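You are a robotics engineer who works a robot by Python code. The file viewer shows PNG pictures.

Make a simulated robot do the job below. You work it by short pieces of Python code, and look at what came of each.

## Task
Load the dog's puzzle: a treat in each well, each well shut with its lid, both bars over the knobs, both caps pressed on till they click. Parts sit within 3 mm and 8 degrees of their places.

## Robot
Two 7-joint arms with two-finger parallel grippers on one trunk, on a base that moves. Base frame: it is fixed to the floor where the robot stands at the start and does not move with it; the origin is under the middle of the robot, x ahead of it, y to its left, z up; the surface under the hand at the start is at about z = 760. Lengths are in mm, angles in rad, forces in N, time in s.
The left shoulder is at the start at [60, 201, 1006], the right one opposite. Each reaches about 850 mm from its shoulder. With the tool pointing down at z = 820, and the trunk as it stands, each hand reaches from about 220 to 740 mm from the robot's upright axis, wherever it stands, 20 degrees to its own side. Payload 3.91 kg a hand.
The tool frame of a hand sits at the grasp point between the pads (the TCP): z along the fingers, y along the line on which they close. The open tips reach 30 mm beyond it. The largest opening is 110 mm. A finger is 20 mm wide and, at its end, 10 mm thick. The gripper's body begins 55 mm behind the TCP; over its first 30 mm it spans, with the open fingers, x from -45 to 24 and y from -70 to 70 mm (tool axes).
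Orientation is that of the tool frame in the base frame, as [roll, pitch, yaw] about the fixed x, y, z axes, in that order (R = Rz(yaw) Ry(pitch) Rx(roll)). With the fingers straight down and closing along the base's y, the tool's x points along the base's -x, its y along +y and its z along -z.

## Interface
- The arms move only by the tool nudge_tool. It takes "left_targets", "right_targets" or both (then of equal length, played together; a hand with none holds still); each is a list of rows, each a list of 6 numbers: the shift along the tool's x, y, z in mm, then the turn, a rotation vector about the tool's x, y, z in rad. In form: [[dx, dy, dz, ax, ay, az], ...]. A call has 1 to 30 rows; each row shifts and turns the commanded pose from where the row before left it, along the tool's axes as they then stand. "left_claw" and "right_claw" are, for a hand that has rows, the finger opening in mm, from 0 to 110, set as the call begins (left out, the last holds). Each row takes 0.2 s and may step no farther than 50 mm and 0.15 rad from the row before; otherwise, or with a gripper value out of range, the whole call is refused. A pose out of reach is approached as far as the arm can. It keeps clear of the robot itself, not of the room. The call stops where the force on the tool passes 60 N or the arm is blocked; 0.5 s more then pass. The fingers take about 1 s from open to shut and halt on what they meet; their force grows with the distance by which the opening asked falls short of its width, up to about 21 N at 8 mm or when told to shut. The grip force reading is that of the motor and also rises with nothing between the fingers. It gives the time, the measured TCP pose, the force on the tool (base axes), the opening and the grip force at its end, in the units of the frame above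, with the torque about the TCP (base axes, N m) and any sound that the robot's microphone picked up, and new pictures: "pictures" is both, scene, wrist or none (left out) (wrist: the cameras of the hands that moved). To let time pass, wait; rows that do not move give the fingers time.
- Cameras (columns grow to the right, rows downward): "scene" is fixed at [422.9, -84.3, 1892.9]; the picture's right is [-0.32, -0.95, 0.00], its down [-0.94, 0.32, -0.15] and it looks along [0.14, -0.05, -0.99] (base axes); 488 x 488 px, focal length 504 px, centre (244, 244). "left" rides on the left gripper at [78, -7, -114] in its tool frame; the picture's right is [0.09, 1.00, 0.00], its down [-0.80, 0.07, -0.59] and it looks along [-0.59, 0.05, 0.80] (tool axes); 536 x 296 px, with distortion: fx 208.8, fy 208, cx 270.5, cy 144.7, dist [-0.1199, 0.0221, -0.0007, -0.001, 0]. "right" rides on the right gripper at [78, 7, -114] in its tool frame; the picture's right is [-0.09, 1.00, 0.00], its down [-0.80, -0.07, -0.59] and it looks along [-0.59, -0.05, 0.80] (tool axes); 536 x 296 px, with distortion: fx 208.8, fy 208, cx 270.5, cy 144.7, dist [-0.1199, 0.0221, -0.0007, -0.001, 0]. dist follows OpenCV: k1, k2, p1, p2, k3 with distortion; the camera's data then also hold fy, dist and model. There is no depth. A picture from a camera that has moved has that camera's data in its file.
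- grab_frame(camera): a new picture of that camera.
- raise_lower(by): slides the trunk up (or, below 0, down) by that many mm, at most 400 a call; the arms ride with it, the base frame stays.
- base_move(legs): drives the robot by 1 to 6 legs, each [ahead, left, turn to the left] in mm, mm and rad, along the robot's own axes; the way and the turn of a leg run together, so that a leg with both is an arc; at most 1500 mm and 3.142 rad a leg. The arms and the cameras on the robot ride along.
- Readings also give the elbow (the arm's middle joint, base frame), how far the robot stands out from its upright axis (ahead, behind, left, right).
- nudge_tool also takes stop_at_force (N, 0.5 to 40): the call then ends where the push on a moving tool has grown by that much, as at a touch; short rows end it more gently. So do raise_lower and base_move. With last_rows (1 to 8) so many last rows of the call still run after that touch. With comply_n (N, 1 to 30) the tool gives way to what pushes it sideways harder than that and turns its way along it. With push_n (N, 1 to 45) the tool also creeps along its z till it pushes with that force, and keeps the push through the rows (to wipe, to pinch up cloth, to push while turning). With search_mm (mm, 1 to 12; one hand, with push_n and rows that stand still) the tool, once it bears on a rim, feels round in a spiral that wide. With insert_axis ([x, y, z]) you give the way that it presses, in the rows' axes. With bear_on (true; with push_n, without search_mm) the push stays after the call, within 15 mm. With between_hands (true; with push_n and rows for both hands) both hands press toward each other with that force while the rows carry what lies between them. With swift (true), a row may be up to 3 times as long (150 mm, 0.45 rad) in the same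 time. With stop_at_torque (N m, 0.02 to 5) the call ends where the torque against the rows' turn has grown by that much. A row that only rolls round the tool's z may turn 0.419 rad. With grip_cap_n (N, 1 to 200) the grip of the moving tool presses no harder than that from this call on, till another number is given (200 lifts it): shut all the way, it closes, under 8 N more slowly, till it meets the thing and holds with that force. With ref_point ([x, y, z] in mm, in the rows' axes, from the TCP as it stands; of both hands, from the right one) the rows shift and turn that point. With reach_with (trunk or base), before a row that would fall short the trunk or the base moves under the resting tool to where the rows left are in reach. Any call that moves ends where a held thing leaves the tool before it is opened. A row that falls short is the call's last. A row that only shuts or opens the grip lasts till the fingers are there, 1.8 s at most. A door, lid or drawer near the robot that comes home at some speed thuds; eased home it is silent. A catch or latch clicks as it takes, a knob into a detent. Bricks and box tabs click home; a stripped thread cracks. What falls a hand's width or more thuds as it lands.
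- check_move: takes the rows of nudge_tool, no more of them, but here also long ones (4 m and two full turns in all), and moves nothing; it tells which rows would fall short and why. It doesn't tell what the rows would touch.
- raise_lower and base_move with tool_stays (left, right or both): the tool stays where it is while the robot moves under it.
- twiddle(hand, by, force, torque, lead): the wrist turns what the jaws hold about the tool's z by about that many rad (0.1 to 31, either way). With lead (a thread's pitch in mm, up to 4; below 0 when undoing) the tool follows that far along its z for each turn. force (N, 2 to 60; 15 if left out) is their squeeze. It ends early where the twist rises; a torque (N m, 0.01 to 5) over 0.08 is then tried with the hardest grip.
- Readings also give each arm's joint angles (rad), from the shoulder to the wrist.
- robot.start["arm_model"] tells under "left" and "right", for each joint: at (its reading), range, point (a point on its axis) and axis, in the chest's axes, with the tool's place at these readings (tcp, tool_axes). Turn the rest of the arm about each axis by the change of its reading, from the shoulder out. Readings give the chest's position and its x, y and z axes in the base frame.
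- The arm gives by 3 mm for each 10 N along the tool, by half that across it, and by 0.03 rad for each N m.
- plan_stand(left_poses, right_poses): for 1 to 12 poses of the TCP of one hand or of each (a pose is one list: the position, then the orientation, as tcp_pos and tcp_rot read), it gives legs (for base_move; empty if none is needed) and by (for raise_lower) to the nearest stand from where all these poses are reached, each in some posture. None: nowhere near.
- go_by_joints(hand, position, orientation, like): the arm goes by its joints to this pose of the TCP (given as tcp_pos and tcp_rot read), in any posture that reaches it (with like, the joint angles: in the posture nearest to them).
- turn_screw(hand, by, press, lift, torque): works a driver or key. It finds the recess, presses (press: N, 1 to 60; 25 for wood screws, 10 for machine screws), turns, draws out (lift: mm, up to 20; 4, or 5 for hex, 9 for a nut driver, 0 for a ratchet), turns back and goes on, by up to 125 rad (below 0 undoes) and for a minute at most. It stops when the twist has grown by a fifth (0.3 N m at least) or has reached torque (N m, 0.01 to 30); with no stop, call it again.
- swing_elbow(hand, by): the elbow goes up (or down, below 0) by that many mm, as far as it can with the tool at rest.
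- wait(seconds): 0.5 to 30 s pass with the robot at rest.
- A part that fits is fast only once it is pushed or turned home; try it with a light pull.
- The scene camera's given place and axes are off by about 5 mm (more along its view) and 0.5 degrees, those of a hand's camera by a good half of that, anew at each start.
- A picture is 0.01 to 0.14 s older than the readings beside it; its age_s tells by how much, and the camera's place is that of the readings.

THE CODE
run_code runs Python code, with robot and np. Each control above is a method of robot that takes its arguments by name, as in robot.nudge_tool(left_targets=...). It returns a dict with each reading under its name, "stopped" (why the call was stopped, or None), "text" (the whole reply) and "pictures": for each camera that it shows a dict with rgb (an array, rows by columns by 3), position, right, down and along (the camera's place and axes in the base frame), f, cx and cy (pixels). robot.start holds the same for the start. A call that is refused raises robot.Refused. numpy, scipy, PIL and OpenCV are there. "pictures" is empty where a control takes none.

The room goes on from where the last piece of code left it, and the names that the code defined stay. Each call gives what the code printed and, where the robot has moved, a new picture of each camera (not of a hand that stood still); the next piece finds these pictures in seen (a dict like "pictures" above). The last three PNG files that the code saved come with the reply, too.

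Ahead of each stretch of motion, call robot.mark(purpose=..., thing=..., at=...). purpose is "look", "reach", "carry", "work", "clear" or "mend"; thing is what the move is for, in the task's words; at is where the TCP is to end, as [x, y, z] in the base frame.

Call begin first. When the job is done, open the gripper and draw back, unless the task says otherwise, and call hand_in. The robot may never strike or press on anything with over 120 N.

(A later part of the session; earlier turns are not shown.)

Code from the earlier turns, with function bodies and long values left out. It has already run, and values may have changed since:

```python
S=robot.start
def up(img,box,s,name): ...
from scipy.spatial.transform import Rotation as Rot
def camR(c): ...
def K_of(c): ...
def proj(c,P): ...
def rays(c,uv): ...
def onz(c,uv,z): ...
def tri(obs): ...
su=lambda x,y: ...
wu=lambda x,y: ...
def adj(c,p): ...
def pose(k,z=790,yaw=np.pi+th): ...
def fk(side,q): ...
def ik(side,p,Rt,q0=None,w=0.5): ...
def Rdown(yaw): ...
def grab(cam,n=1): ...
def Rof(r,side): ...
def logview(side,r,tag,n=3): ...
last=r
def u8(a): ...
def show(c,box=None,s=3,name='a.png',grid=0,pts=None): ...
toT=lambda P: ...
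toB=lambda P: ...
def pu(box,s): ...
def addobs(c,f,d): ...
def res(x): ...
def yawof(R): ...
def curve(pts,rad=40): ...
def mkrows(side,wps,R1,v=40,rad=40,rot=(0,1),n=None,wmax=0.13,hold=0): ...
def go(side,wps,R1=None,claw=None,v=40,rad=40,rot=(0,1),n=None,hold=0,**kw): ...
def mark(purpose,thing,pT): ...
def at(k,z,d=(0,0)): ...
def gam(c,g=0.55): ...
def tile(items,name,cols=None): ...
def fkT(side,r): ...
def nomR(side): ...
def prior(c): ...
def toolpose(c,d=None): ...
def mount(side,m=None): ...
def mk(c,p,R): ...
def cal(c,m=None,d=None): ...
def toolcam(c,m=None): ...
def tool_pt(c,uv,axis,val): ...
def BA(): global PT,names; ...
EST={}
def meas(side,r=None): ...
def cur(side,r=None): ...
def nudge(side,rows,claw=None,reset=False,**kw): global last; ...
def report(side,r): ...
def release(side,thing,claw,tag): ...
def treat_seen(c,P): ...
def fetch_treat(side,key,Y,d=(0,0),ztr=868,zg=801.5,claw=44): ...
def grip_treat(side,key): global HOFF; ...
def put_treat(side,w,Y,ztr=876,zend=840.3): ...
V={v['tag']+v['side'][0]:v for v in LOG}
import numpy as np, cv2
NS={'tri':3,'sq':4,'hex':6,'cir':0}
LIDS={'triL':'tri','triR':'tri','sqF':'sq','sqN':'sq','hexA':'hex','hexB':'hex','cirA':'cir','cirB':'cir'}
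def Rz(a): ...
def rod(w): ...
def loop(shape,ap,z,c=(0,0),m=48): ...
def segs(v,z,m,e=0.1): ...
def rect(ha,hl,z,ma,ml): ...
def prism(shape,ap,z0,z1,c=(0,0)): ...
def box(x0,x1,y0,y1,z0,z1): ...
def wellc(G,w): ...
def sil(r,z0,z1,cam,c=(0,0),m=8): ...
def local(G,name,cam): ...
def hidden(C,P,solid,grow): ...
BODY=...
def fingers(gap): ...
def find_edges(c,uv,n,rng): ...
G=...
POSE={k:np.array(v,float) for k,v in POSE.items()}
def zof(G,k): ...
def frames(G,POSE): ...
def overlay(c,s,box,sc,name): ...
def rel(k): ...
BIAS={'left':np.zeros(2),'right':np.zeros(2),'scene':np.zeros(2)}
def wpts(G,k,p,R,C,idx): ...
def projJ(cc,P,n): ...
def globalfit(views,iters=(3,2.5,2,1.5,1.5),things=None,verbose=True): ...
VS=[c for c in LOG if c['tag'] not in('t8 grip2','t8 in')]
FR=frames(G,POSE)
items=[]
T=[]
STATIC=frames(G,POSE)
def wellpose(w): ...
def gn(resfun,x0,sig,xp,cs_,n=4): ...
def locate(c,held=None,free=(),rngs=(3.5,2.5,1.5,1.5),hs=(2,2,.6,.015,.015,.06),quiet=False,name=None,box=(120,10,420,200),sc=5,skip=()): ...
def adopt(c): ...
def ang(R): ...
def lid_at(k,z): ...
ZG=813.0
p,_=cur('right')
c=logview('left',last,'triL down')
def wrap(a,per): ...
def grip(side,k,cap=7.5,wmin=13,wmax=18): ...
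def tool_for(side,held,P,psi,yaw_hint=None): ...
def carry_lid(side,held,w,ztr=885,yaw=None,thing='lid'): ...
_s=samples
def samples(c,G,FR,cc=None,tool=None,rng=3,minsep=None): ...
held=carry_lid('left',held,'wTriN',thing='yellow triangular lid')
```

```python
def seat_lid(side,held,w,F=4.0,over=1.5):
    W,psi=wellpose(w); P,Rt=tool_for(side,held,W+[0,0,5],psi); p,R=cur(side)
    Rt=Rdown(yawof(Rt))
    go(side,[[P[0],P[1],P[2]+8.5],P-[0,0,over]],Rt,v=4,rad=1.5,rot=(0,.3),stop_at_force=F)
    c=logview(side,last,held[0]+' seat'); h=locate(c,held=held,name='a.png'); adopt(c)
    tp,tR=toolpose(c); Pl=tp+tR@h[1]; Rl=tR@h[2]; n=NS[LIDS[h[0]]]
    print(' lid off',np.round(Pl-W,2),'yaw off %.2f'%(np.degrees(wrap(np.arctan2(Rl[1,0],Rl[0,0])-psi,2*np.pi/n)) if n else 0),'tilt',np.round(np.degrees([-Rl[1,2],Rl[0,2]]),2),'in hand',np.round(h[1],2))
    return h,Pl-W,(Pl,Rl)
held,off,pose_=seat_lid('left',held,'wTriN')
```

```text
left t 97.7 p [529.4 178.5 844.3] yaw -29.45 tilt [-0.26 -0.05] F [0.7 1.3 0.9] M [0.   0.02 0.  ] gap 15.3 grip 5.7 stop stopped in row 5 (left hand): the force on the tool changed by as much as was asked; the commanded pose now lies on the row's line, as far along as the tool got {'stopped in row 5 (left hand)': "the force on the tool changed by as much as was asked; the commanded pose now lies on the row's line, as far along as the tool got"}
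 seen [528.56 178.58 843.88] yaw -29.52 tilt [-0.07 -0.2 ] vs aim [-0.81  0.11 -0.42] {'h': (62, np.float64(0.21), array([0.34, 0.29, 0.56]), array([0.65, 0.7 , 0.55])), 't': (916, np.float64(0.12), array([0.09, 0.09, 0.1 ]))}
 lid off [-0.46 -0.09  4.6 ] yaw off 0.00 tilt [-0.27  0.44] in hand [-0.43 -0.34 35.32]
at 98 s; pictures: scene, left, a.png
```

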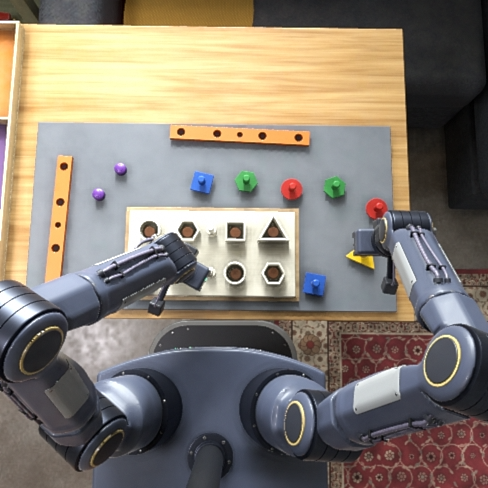

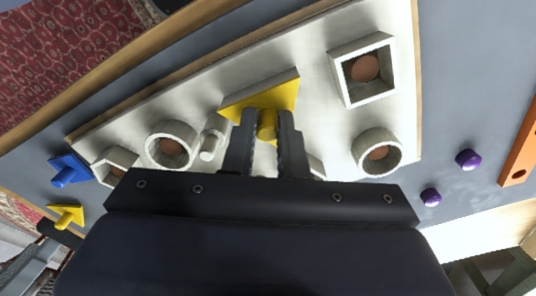

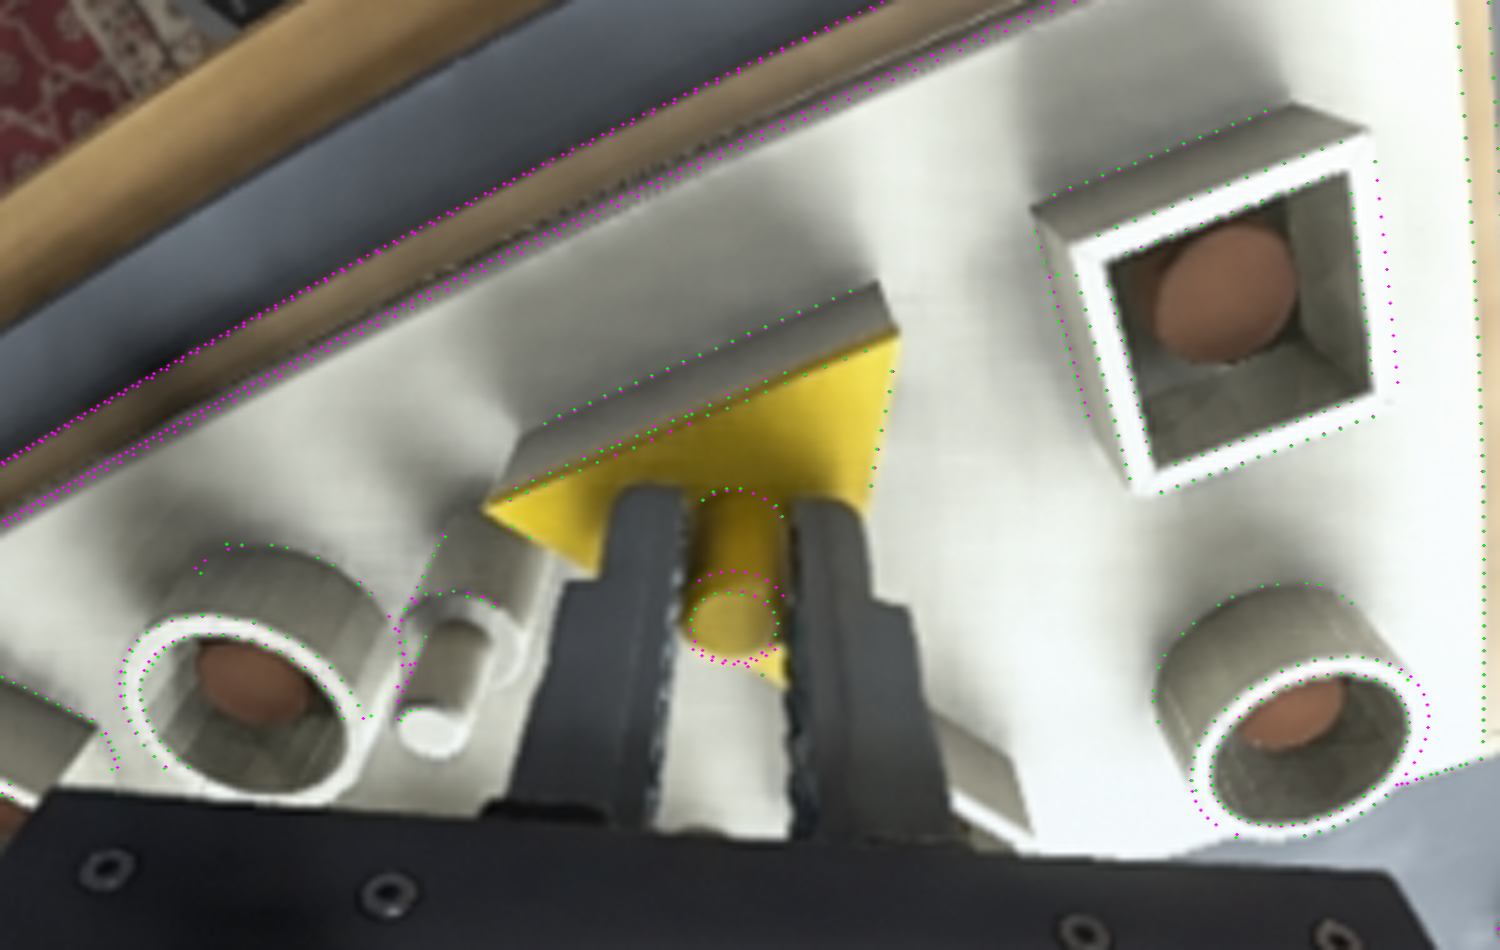

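```python
PLACED={}
def let_go(side,held,w,pose_,thing,claw=34):
    mark('clear',thing,cur(side)[0]); nudge(side,[[0.]*6],claw=claw)
    k=held[0]; Rl=pose_[1]; STATIC[k]=(np.array([pose_[0][0],pose_[0][1],G['zrim']+G['ft']+.1]),Rz(np.arctan2(Rl[1,0],Rl[0,0]))); PLACED[k]=w
    c=logview(side,last,k+' rel'); locate(c,free=[k]); adopt(c); print(' rests',np.round(c['free'][k][0]-wellpose(w)[0],2))
def fetch_lid(side,k,yaw,thing,ztr=882):
    p,_=cur(side); mark('reach',thing,lid_at(k,ZG))
    go(side,[[p[0],p[1],ztr],lid_at(k,ztr),lid_at(k,ZG)],np.radians(yaw),claw=34,rad=[12,35],rot=(0.12,0.8))
    c=logview(side,last,k+' down'); locate(c,free=[k]); adopt(c); d=c['free'][k][0]-toolpose(c)[0]; print(' knob off',np.round(d,2))
    assert np.linalg.norm(d[:2])<3
    return grip(side,k)
let_go('left',held,'wTriN',pose_,'yellow triangular lid')
held=fetch_lid('left','sqF',-35,'blue square lid')
held=carry_lid('left',held,'wSqN',ztr=890,thing='blue square lid')
```

```text
left t 99.1 p [529.3 178.  844.1] yaw -29.51 tilt [ 0.41 -0.04] F [ 1.1  0.2 -0.3] M [-0.01  0.03  0.  ] gap 34.3 grip 0.0 stop None {'left_mean force': [-0.06, -0.07, 0.15]}
 seen [528.39 178.11 843.78] yaw -29.52 tilt [ 0.38 -0.14] vs aim [-0.17 -0.47 -0.1 ] {'t': (895, np.float64(0.12), array([0.09, 0.1 , 0.1 ])), 'triL': (66, np.float64(0.17), array([ 0.16, -0.2 , -0.53]), array([-0.13,  0.16,  0.15]))}
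 rests [-0.3  -0.29  4.32]
left t 101.8 p [736.  147.4 814.8] yaw -34.61 tilt [-0.19 -0.22] F [-0.   0.1  0.1] M [-0.02 -0.02 -0.02] gap 34.3 grip 0.1 stop None 
 seen [736.17 148.52 814.59] yaw -34.67 tilt [-0.17 -0.31] vs aim [0.07 0.21 0.96] {'t': (634, np.float64(0.15), array([0.09, 0.13, 0.1 ])), 'sqF': (70, np.float64(0.1), array([-0.11,  0.  ,  0.36]), array([-0.12,  0.28, -0.21]))}
 knob off [ -0.15   0.31 -37.31]
left t 104.4 p [736.1 147.5 814.6] yaw -34.66 tilt [-0.17 -0.09] F [ 0.5 -1.4  2.8] M [-0.03 -0.02  0.02] gap 15.6 grip 5.9 stop None {'left_mean force': [0.05, -0.08, 0.47]}
 seen [736.14 148.86 814.84] yaw -34.68 tilt [-0.17 -0.03] vs aim [-0.02  0.33  0.25] {'h': (66, np.float64(0.13), array([0.36, 0.26, 0.57]), array([0.66, 0.79, 1.01])), 't': (660, np.float64(0.17), array([0.09, 0.12, 0.09]))}
 held [ 0.63 -0.03 37.61] tilt [-0.03  0.32]
left t 107.8 p [530.5 262.6 853.5] yaw -22.52 tilt [-0.01 -0.56] F [-0.1 -0.6  0.1] M [-0.01  0.02  0.01] gap 15.6 grip 5.7 stop None 
 seen [530.09 262.54 854.43] yaw -22.47 tilt [-0.05 -0.62] vs aim [-0.47  0.98 -2.04] {'h': (78, np.float64(0.16), array([0.35, 0.17, 0.53]), array([0.53, 0.67, 0.68])), 't': (1072, np.float64(0.12), array([0.11, 0.11, 0.08]))}
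 lid off [-0.26  1.51 12.96] yaw off -0.38 tilt [ 0.16 -0.08] in hand [ 0.52 -0.06 37.51]
at 108 s; pictures: scene, left, a.png
```

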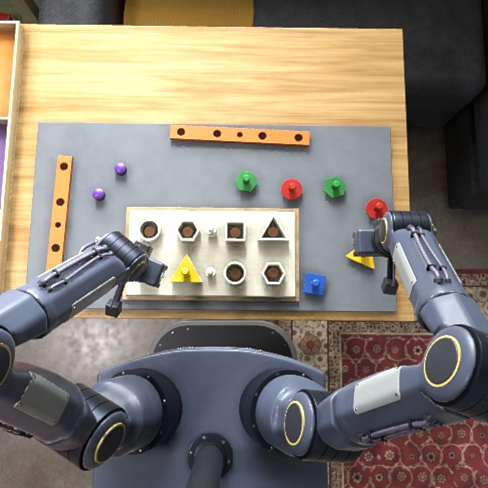

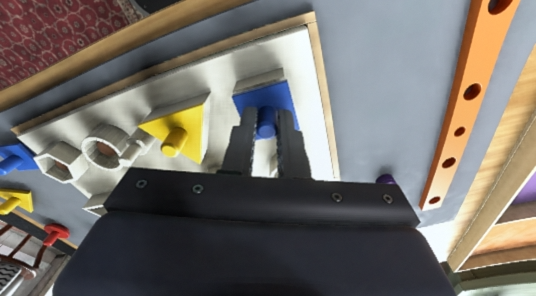

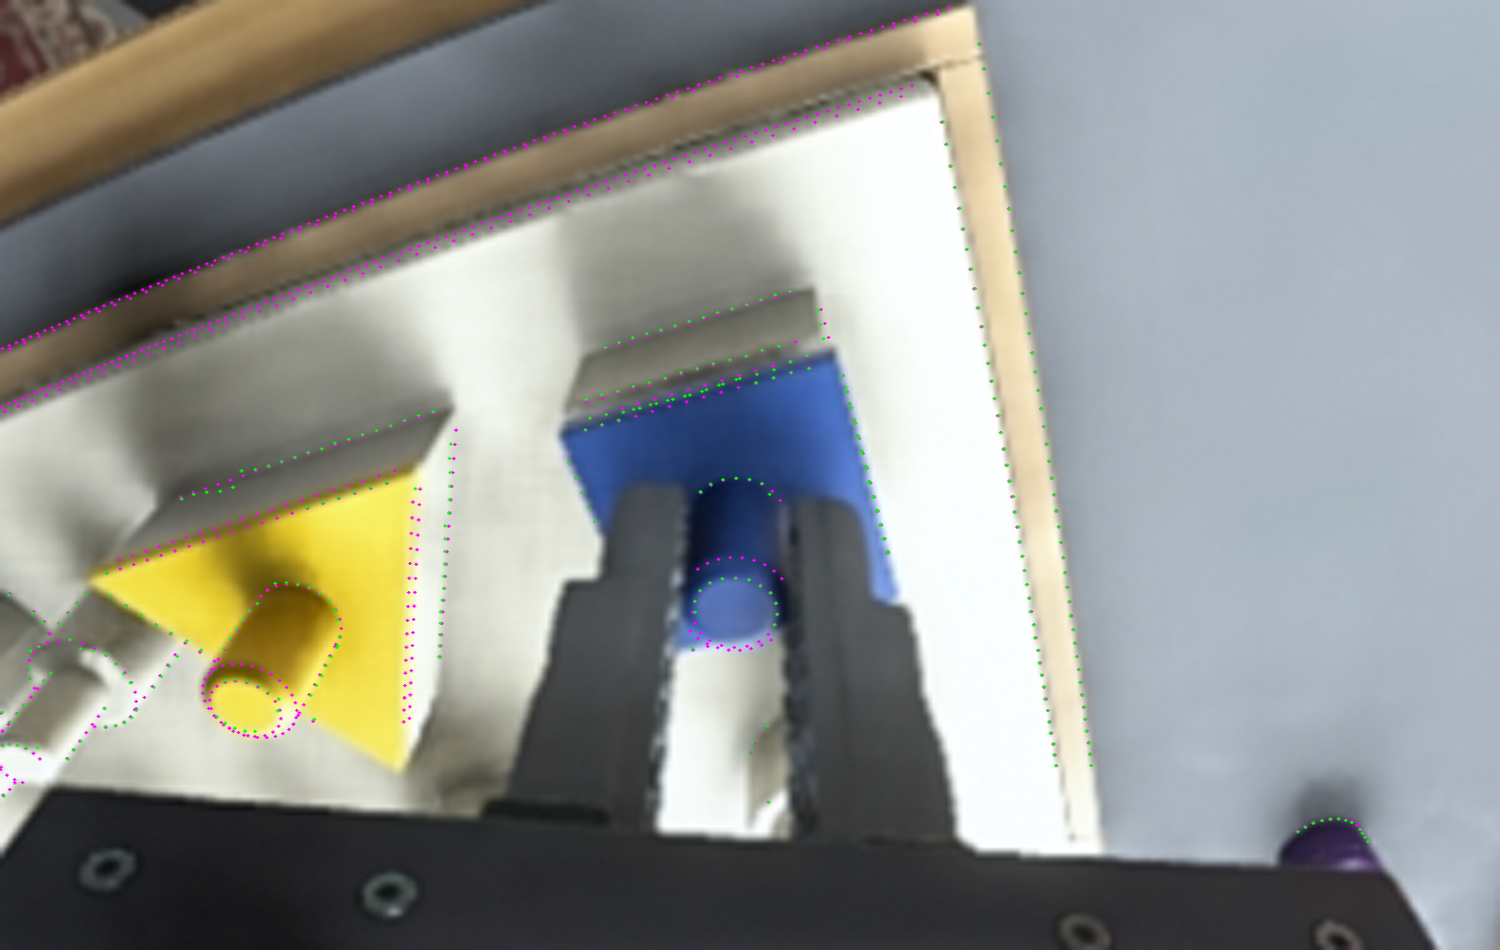

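```python
def lidoff(h,c,w):
    W,psi=wellpose(w); tp,tR=toolpose(c); Pl=tp+tR@h[1]; Rl=tR@h[2]; n=NS[LIDS[h[0]]]
    print(' lid off',np.round(Pl-W,2),'yaw off %.2f'%(np.degrees(wrap(np.arctan2(Rl[1,0],Rl[0,0])-psi,2*np.pi/n)) if n else 0),'tilt',np.round(np.degrees([-Rl[1,2],Rl[0,2]]),2),'in hand',np.round(h[1],2))
    return Pl-W,(Pl,Rl)
def carry_lid(side,held,w,ztr=890,yaw=None,thing='lid'):
    W,psi=wellpose(w); P,Rt=tool_for(side,held,W+[0,0,19],psi,yaw); p,_=cur(side); Rt=Rdown(yawof(Rt))
    mark('carry',thing,P-[0,0,14])
    go(side,[[p[0],p[1],ztr],[P[0],P[1],ztr],P],Rt,rad=[45,22],rot=(0.1,0.85))
    c=logview(side,last,held[0]+' over'); h=locate(c,held=held,name='b.png'); adopt(c); lidoff(h,c,w); return h
def seat_lid(side,held,w,F=4.0,over=2.0):
    W,psi=wellpose(w); P,Rt=tool_for(side,held,W+[0,0,5],psi); p,R=cur(side)
    Rt=Rdown(yawof(Rt)); P=W+[0,0,5]-Rt@held[1]
    go(side,[[P[0],P[1],min(p[2],P[2]+9)],P-[0,0,over]],Rt,v=4.5,rad=1.5,rot=(0,.3),stop_at_force=F)
    c=logview(side,last,held[0]+' seat'); h=locate(c,held=held,name='a.png'); adopt(c)
    return (h,*lidoff(h,c,w))
def report(side,r):
    p,R=meas(side,r); tilt=Rot.from_matrix(R@Rdown(yawof(R)).T).as_rotvec()
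    extra={k:v for k,v in r.items() if k not in S and k!='pictures' and 'joints allow' not in k and not k.startswith('stopped') and not (k.endswith('mean force') and not k.startswith(side))}
    print(side,'t',r['t'],'p',np.round(p,1),'yaw %.2f'%np.degrees(yawof(R)),'tilt',np.round(np.degrees(tilt[:2]),2),'F',np.round(toT(r[side+'_contact_force']),1),'M',np.round(toT(r[side+'_ft_torque']),2),'gap',r[side+'_finger_gap'],'grip',r[side+'_grasp_force'],'stop',r['stopped'] and r['stopped'][:85],extra or '')
def seated(off): return off[2]<5.8 and np.linalg.norm(off[:2])<1.6
held,off,pose_=seat_lid('left',held,'wSqN')
if seated(off):
    let_go('left',held,'wSqN',pose_,'blue square lid')
    held=fetch_lid('left','hexA',-35,'green hexagonal lid',ztr=886)
    held=carry_lid('left',held,'wHexF',ztr=893,thing='green hexagonal lid')
```

```text
left t 109.3 p [531.6 259.9 846.8] yaw -21.94 tilt [-0.18 -0.05] F [-0.5  0.7  0.1] M [ 0.01 -0.04  0.  ] gap 15.6 grip 5.9 stop stopped in row 4 (left hand): the force on the tool changed by as much as was asked;  
 seen [531.56 260.81 846.63] yaw -21.95 tilt [-0.13 -0.08] vs aim [-0.08  0.86 -0.17] {'h': (73, np.float64(0.19), array([0.33, 0.17, 0.54]), array([0.59, 0.67, 0.76])), 't': (1061, np.float64(0.12), array([0.1 , 0.11, 0.07]))}
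 lid off [ 0.63 -0.19  5.27] yaw off 0.47 tilt [0.19 0.69] in hand [ 0.76 -0.07 37.4 ]
left t 110.1 p [531.5 259.9 846.6] yaw -21.94 tilt [-0.19  0.08] F [-0.3  0.5 -0.4] M [0.04 0.   0.  ] gap 34.4 grip 0.0 stop None {'left_mean force': [0.2, 0.01, 0.13]}
 seen [531.48 260.73 846.4 ] yaw -21.95 tilt [-0.18 -0.  ] vs aim [-0.08 -0.08 -0.24] {'t': (1034, np.float64(0.12), array([0.1 , 0.11, 0.07])), 'sqF': (83, np.float64(0.16), array([ 0.06, -0.18,  0.3 ]), array([-0.04,  0.47, -0.74]))}
 rests [ 0.69 -0.37  5.16]
left t 113.4 p [739.2  47.1 812.3] yaw -35.12 tilt [-0.15  0.25] F [ 0.3 -0.1 -0.7] M [-0.01  0.02  0.  ] gap 34.4 grip 0.0 stop None 
 seen [738.74  47.57 812.11] yaw -35.13 tilt [-0.09  0.18] vs aim [ 0.18 -0.83 -0.64] {'t': (498, np.float64(0.15), array([0.1 , 0.14, 0.09])), 'hexA': (54, np.float64(0.18), array([ 0.26, -0.16,  0.21]), array([-0.31,  0.27, -0.22]))}
 knob off [ -0.28   1.35 -34.99]
left t 115.3 p [739.2  46.7 812.1] yaw -35.12 tilt [-0.15  0.25] F [ 0.6 -0.1  0.9] M [0.01 0.   0.01] gap 15.4 grip 6.2 stop None {'left_mean force': [-0.09, 0.02, 0.16]}
 seen [738.67  47.49 812.03] yaw -35.12 tilt [-0.12  0.18] vs aim [-0.07 -0.09 -0.08] {'h': (37, np.float64(0.27), array([0.65, 0.51, 0.59]), array([0.77, 0.83, 2.55])), 't': (512, np.float64(0.15), array([0.1 , 0.14, 0.09]))}
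 held [ 0.98 -0.12 35.17] tilt [-0.12  0.12]
left t 117.8 p [621.4 175.2 859. ] yaw -27.62 tilt [ 0.1  -0.25] F [-0.8 -0.8  0.1] M [ 0.01 -0.03 -0.03] gap 15.4 grip 6.2 stop None 
 seen [621.91 176.66 859.12] yaw -27.67 tilt [ 0.1  -0.32] vs aim [-0.04  0.42  0.69] {'h': (43, np.float64(0.29), array([0.54, 0.27, 0.56]), array([0.65, 0.78, 2.1 ])), 't': (1279, np.float64(0.13), array([0.08, 0.08, 0.06]))}
 lid off [ 0.27 -0.35 20.11] yaw off 0.70 tilt [ 0.05 -0.43] in hand [ 0.5  -0.2  35.04]
at 118 s; pictures: scene, left, a.png, b.png
```

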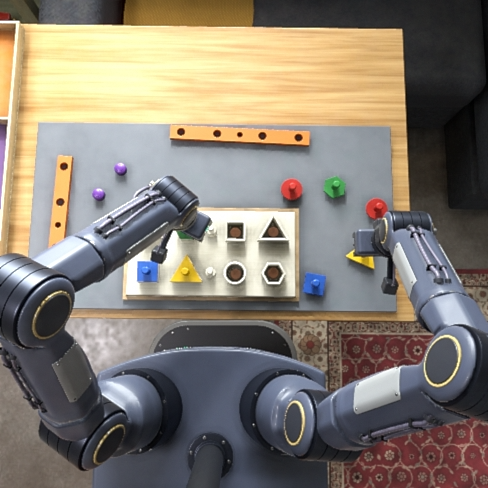

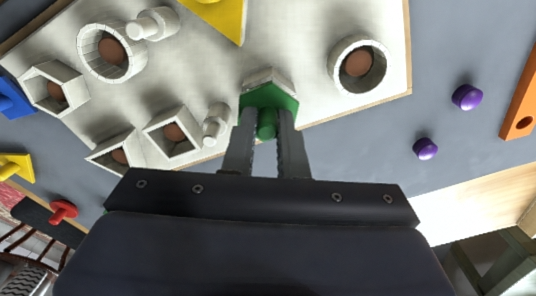

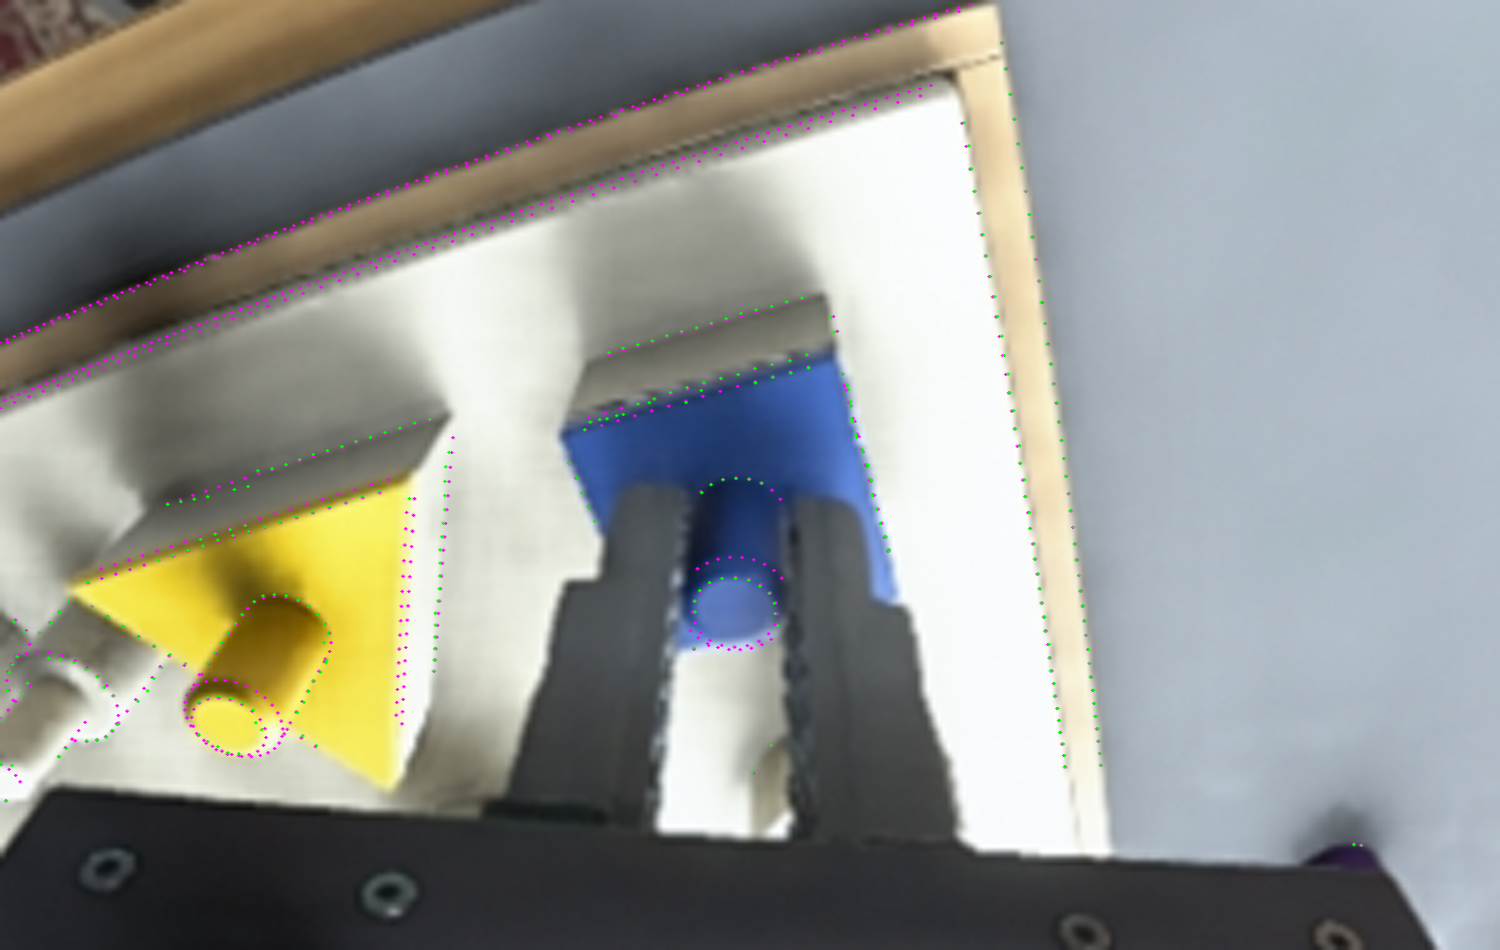

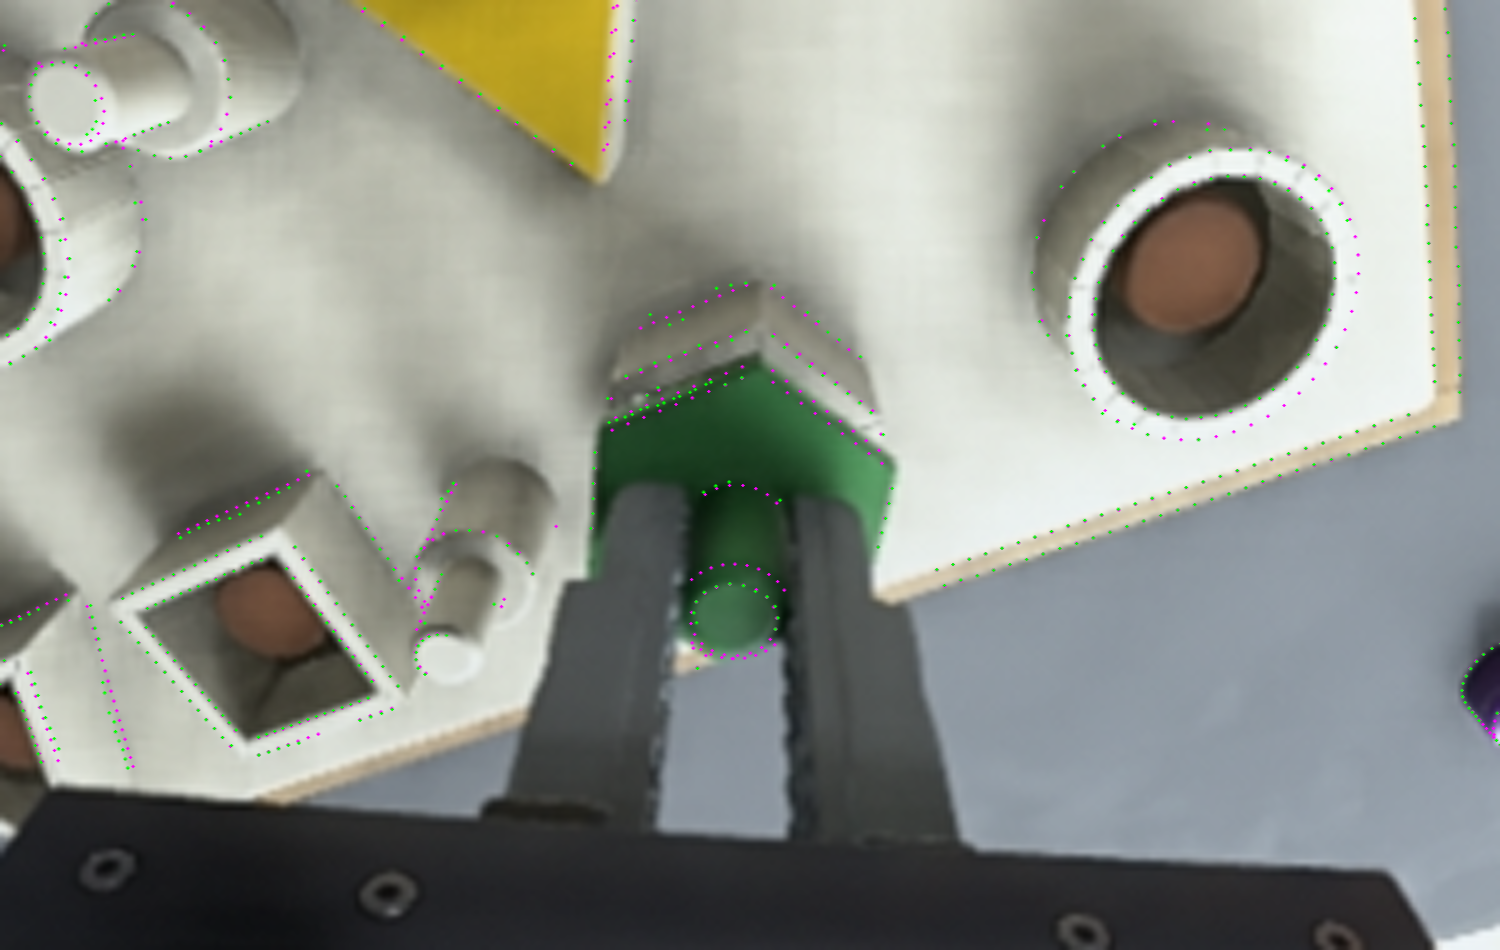

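```python
held,off,pose_=seat_lid('left',held,'wHexF')
if seated(off):
    let_go('left',held,'wHexF',pose_,'green hexagonal lid')
    p,_=cur('left'); chk=robot.check_move(left_targets=mkrows('left',[[p[0],p[1],884],lid_at('cirA',884),lid_at('cirA',ZG)],np.radians(-25),rad=[12,35]))['text']; print(chk)
    if 'every row' in chk:
        held=fetch_lid('left','cirA',-25,'red round lid',ztr=884)
        held=carry_lid('left',held,'wCirF',ztr=895,thing='red round lid')
```

```text
left t 119.2 p [620.4 178.5 850.4] yaw -28.25 tilt [-0.02  0.27] F [-0.1 -0.9  0. ] M [-0.03 -0.01 -0.01] gap 15.4 grip 5.5 stop stopped in row 5 (left hand): the force on the tool changed by as much as was asked;  
 seen [622.24 178.64 850.05] yaw -28.20 tilt [-0.07  0.19] vs aim [ 1.81  0.13 -0.35] {'h': (42, np.float64(0.46), array([0.5 , 0.35, 0.57]), array([0.71, 0.79, 2.05])), 't': (1207, np.float64(0.14), array([0.07, 0.08, 0.06]))}
 lid off [ 0.52  1.25 11.14] yaw off 0.44 tilt [-0.22 -0.04] in hand [ 0.16 -0.35 34.95]
at 119 s; pictures: scene, left, a.png
```

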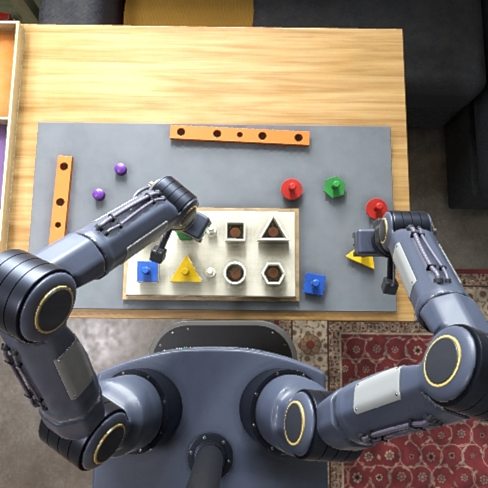

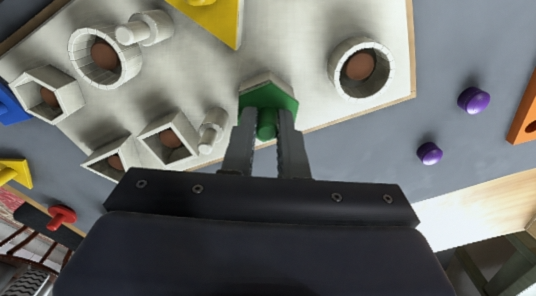

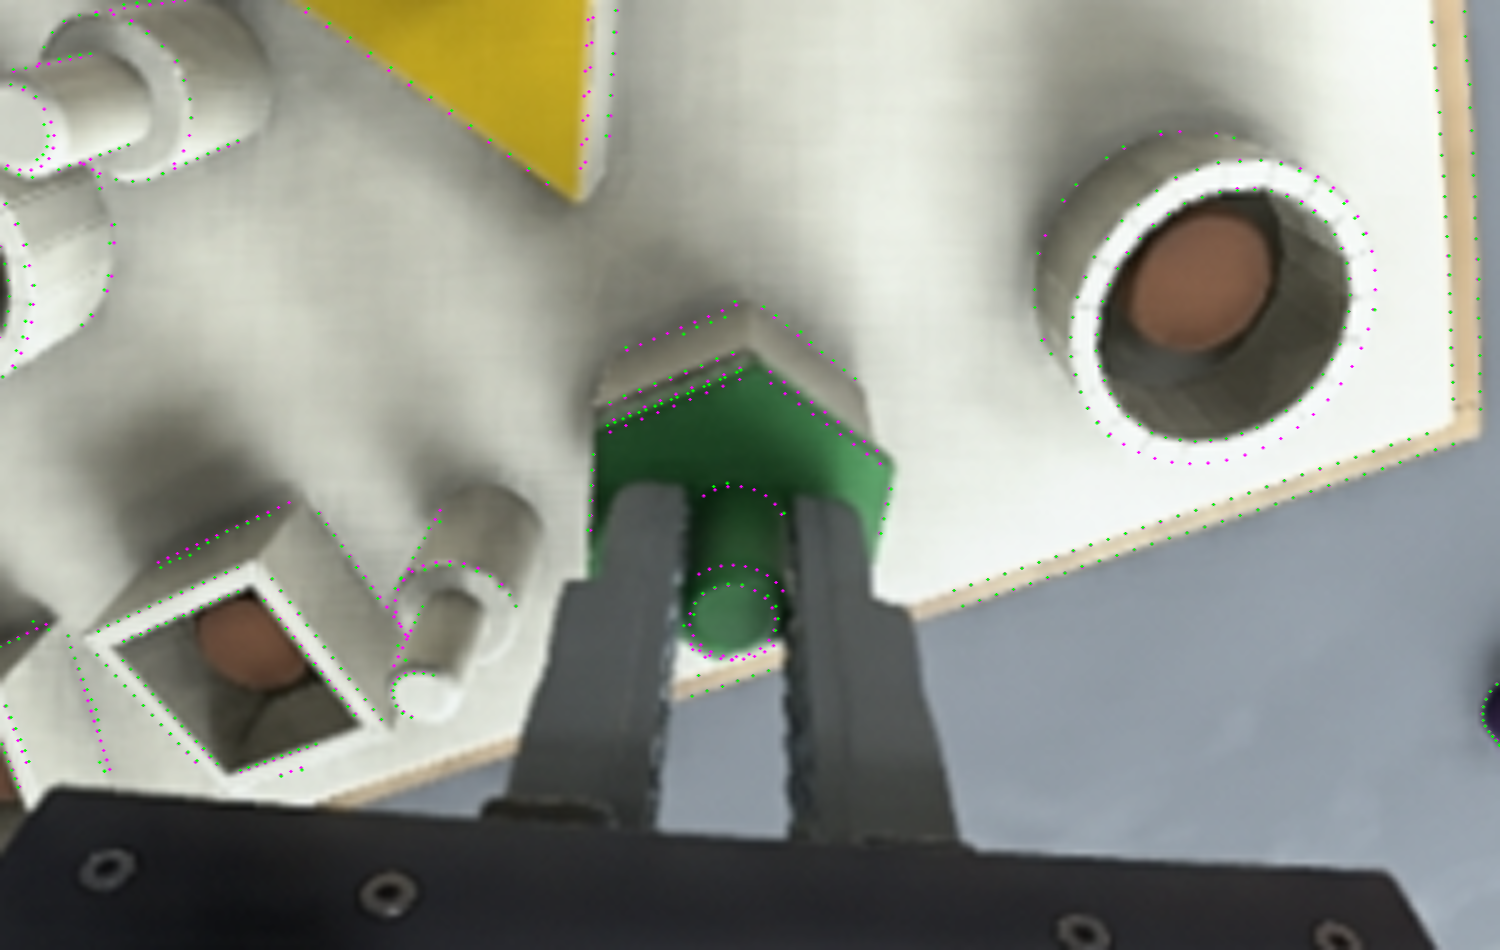

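```python
def reseat(side,held,w,off,F=6.0):
    p,R=cur(side); q=p-[off[0],off[1],0]
    go(side,[q+[0,0,.5],q-[0,0,off[2]-5+2]],R,v=3,rad=.7,stop_at_force=F)
    c=logview(side,last,held[0]+' seat'); h=locate(c,held=held,name='a.png'); adopt(c)
    return (h,*lidoff(h,c,w))
W,_=wellpose('wHexF'); mark('mend','green hexagonal lid',W+[0,0,40])
held,off,pose_=reseat('left',held,'wHexF',off)
```

```text
left t 120.4 p [620.9 177.8 843.2] yaw -28.25 tilt [0.02 0.12] F [-0.5 -1.8  5.7] M [ 0.03  0.04 -0.01] gap 15.4 grip 6.4 stop None 
 seen [621.43 177.19 844.27] yaw -28.24 tilt [0.03 0.11] vs aim [-0.   -0.36  1.91] {'h': (36, np.float64(0.16), array([0.37, 0.26, 0.55]), array([0.69, 0.75, 1.61])), 't': (1116, np.float64(0.15), array([0.07, 0.08, 0.06]))}
 lid off [-0.65  0.15  5.48] yaw off 0.85 tilt [-0.15 -0.06] in hand [ 0.65 -0.28 34.84]
at 120 s; pictures: scene, left, a.png
```

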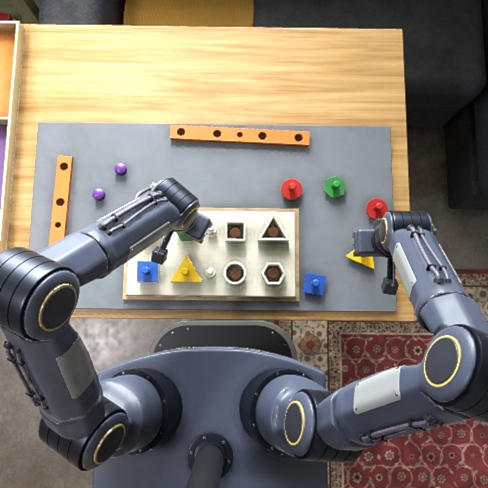

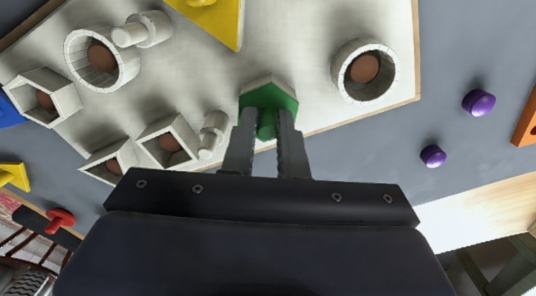

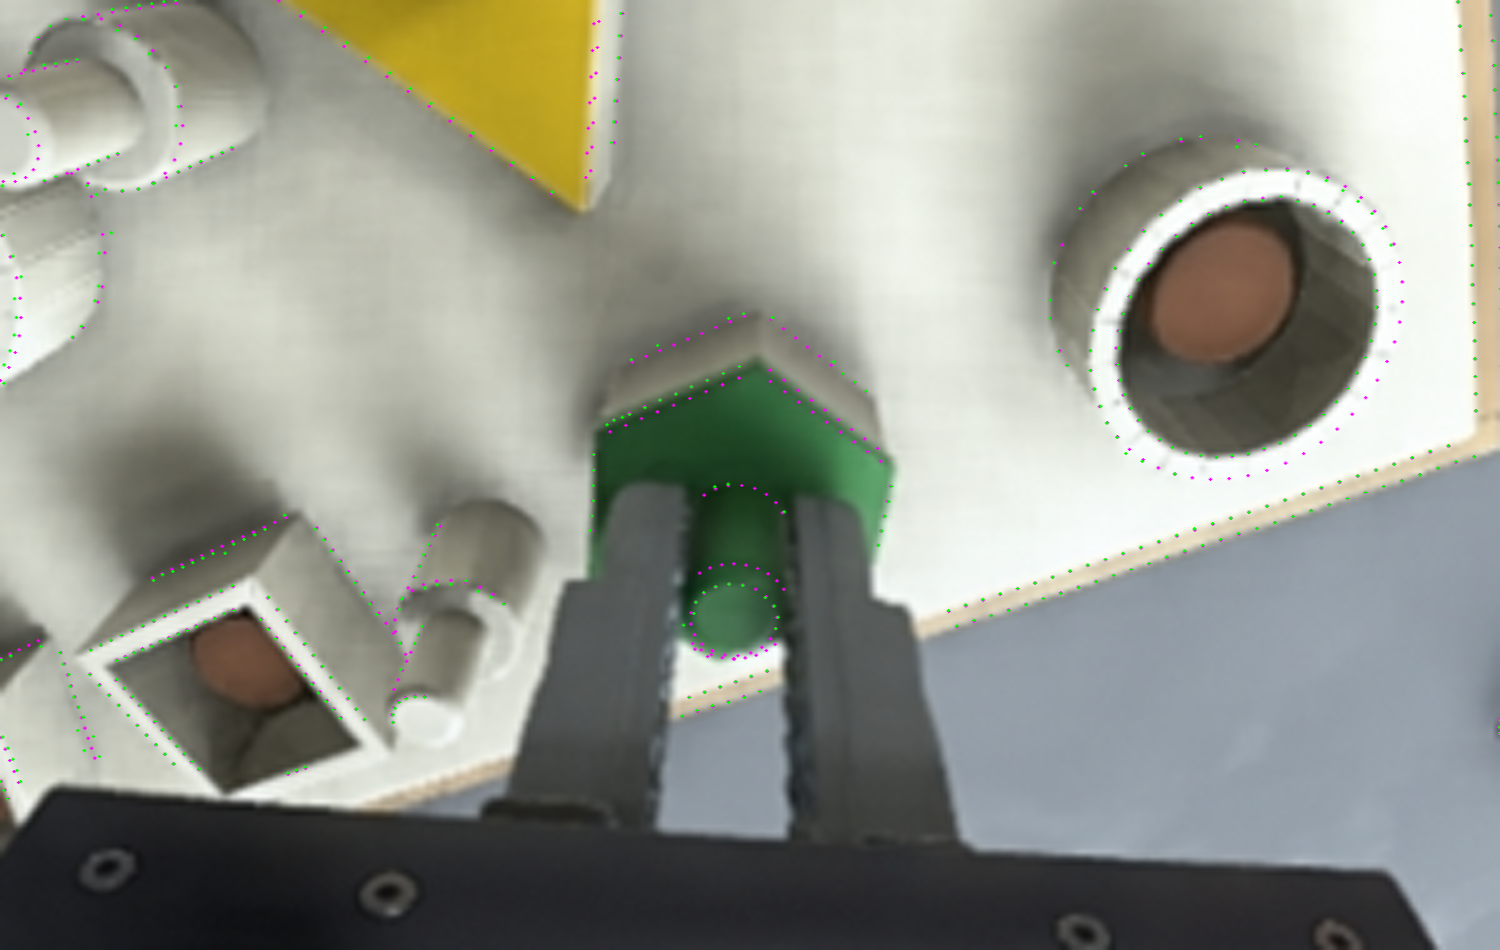

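```python
def seat_lid(side,held,w,F=6.5,over=2.0):
    W,psi=wellpose(w); P,Rt=tool_for(side,held,W+[0,0,5],psi); p,R=cur(side)
    dy=yawof(Rt)-yawof(R); Rt=Rz(dy if abs(dy)>np.radians(1.2) else 0)@R; P=W+[0,0,5]-Rt@held[1]
    go(side,[[P[0],P[1],min(p[2],P[2]+10)],P-[0,0,over]],Rt,v=4.5,rad=1.5,rot=(0,.3),stop_at_force=F)
    c=logview(side,last,held[0]+' seat'); h=locate(c,held=held,name='a.png'); adopt(c)
    return (h,*lidoff(h,c,w))
let_go('left',held,'wHexF',pose_,'green hexagonal lid')
p,_=cur('left'); chk=robot.check_move(left_targets=mkrows('left',[[p[0],p[1],884],lid_at('cirA',884),lid_at('cirA',ZG)],np.radians(-25),rad=[12,35]))['text']; print(chk)
if 'every row' in chk:
    held=fetch_lid('left','cirA',-25,'red round lid',ztr=884)
    held=carry_lid('left',held,'wCirF',ztr=895,thing='red round lid')
```

```text
left t 122.0 p [620.7 177.7 842.9] yaw -28.25 tilt [-0.02  0.27] F [-0.6 -0.4  0.7] M [-0.03 -0.01 -0.01] gap 34.4 grip 0.0 stop None {'left_mean force': [0.68, 0.03, 0.62]}
 seen [621.33 177.08 843.8 ] yaw -28.23 tilt [-0.    0.25] vs aim [-0.1  -0.11 -0.47] {'t': (1094, np.float64(0.14), array([0.07, 0.08, 0.06])), 'hexA': (52, np.float64(0.14), array([-0.15,  0.17,  0.35]), array([-0.2 ,  0.28, -0.51]))}
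 rests [-0.8   0.32  5.21]
every row is in reach
left t 124.8 p [721.  -55.  809.8] yaw -25.44 tilt [ 0.32 -0.21] F [ 0.9  0.2 -0.8] M [0.01 0.01 0.01] gap 34.4 grip 0.0 stop None 
 seen [719.83 -55.19 809.84] yaw -25.45 tilt [ 0.22 -0.17] vs aim [-0.65 -0.86 -2.04] {'t': (417, np.float64(0.14), array([0.09, 0.14, 0.1 ])), 'cirA': (50, np.float64(0.21), array([0.02, 0.21, 0.38]), array([-0.16,  0.43, -0.  ]))}
 knob off [  0.39   1.45 -32.55]
left t 127.1 p [720.3 -54.7 810.3] yaw -25.44 tilt [ 0.16 -0.27] F [-0.4  0.4  0.4] M [-0.03  0.02 -0.01] gap 15.3 grip 6.5 stop None {'left_mean force': [-0.03, 0.01, -0.03]}
 seen [719.75 -55.51 810.56] yaw -25.44 tilt [ 0.12 -0.22] vs aim [-0.08 -0.32  0.72] {'h': (38, np.float64(0.22), array([0.45, 0.34, 0.58]), array([0.71, 0.81, 3.44])), 't': (452, np.float64(0.17), array([0.09, 0.14, 0.11]))}
 held [ 0.37 -0.07 32.89] tilt [-0.08  0.02]
left t 130.5 p [622.5 261.3 856.4] yaw -25.38 tilt [-0.21  0.16] F [-0.4  0.8 -0.7] M [ 0.06 -0.04  0.  ] gap 15.3 grip 6.1 stop None 
 seen [620.73 261.3  856.4 ] yaw -25.41 tilt [-0.16  0.13] vs aim [-1.74  0.88  0.36] {'h': (40, np.float64(0.28), array([0.35, 0.22, 0.56]), array([0.67, 0.8 , 3.44])), 't': (1288, np.float64(0.13), array([0.08, 0.09, 0.06]))}
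 lid off [-2.54  1.24 19.59] yaw off 0.00 tilt [-0.3   0.51] in hand [ 0.97 -0.26 32.85]
at 131 s; pictures: scene, left, b.png
```

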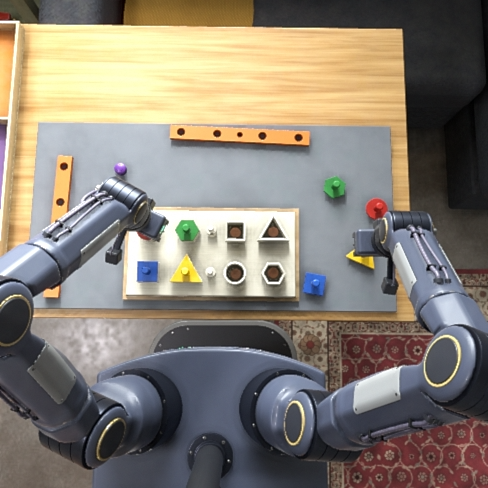

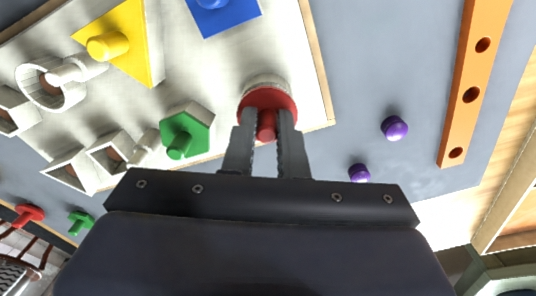

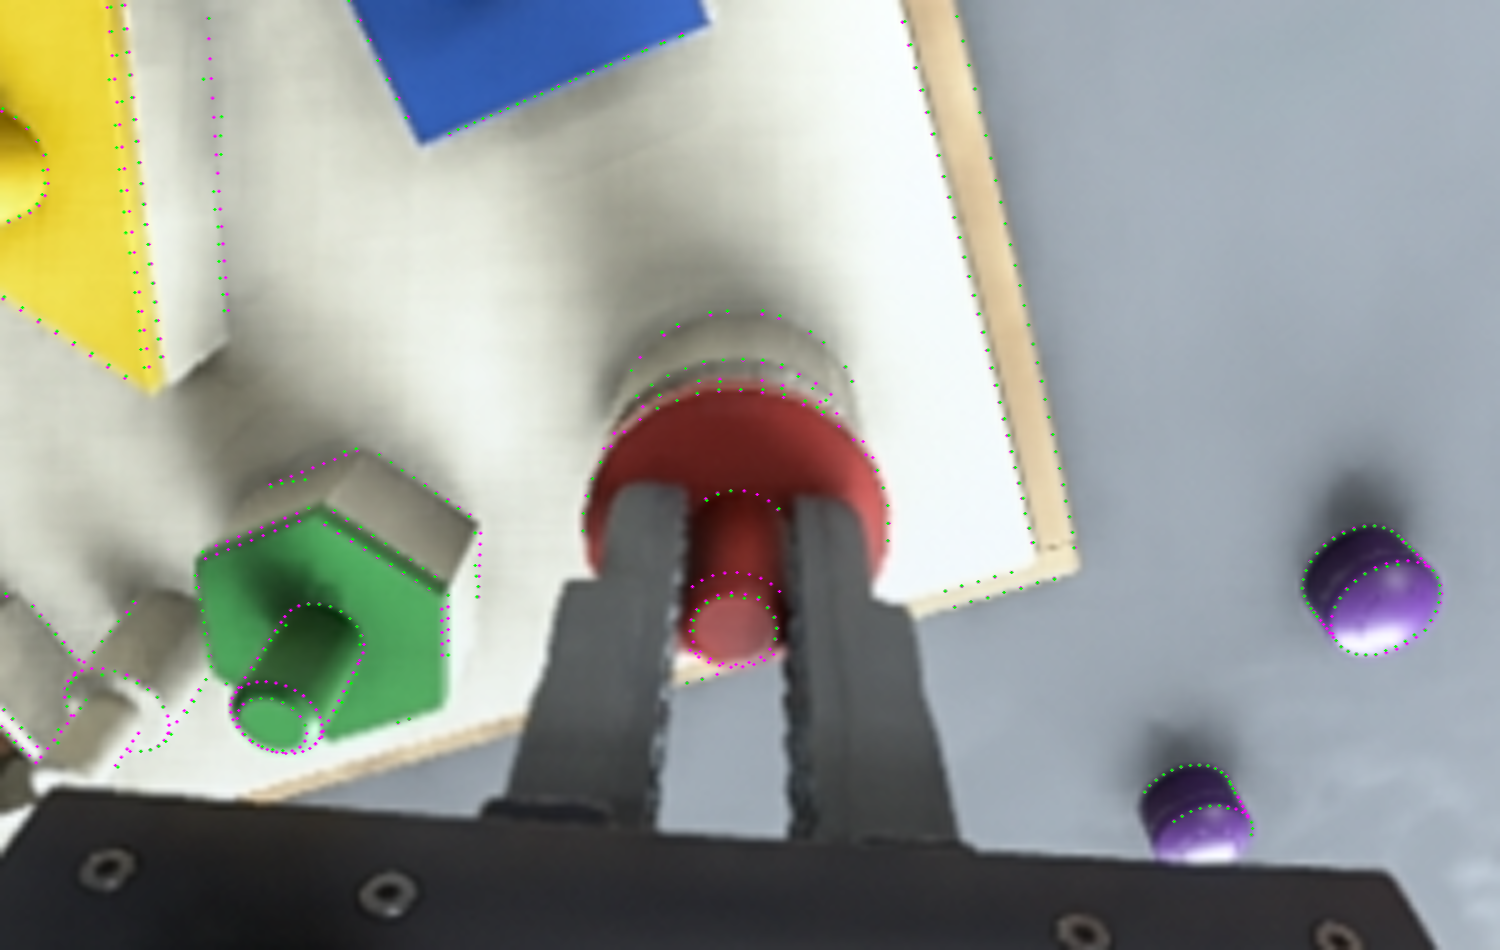

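```python
def lower_lid(side,held,w,zz=14.3):
    W,psi=wellpose(w); P,Rt=tool_for(side,held,W+[0,0,zz],psi); p,R=cur(side)
    dy=yawof(Rt)-yawof(R); Rt=Rz(dy if abs(dy)>np.radians(1.2) else 0)@R; P=W+[0,0,zz]-Rt@held[1]; P[2]=min(P[2],p[2])
    go(side,[P],Rt,v=4)
    c=logview(side,last,held[0]+' low'); h=locate(c,held=held,hs=(.4,.3,.3,.008,.008,.02),quiet=True); adopt(c); lidoff(h,c,w); return h
def put_lid(side,held,w):
    W,_=wellpose(w); tp,tR=cur(side); off=tp+tR@held[1]-W
    if np.linalg.norm(off[:2])>1.0: held=lower_lid(side,held,w)
    return seat_lid(side,held,w)
held=(held[0],np.array([0.55,-0.15,32.85]),held[2])
held,off,pose_=put_lid('left',held,'wCirF')
```

```text
left t 131.2 p [623.5 258.4 853. ] yaw -25.38 tilt [-0.26  0.06] F [-0.3  0.5  0.1] M [ 0.02 -0.   -0.01] gap 15.3 grip 6.2 stop None 
 lid off [-0.67 -0.55 15.66] yaw off 0.00 tilt [-0.28  0.5 ] in hand [ 0.7  -0.21 32.86]
left t 132.7 p [622.7 259.3 843.1] yaw -25.38 tilt [-0.16  0.01] F [-0.4  0.4  1.6] M [ 0.04 -0.04  0.02] gap 15.3 grip 6.0 stop stopped in row 5 (left hand): the force on the tool changed by as much as was asked;  
 seen [623.05 259.93 842.29] yaw -25.38 tilt [-0.1   0.03] vs aim [ 0.31  0.66 -0.81] {'h': (41, np.float64(0.32), array([0.35, 0.22, 0.56]), array([0.67, 0.82, 3.44])), 't': (1213, np.float64(0.14), array([0.07, 0.09, 0.05]))}
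 lid off [-0.28  0.02  5.53] yaw off 0.00 tilt [-0.17  0.59] in hand [ 1.12 -0.22 32.8 ]
at 133 s; pictures: scene, left, a.png
```

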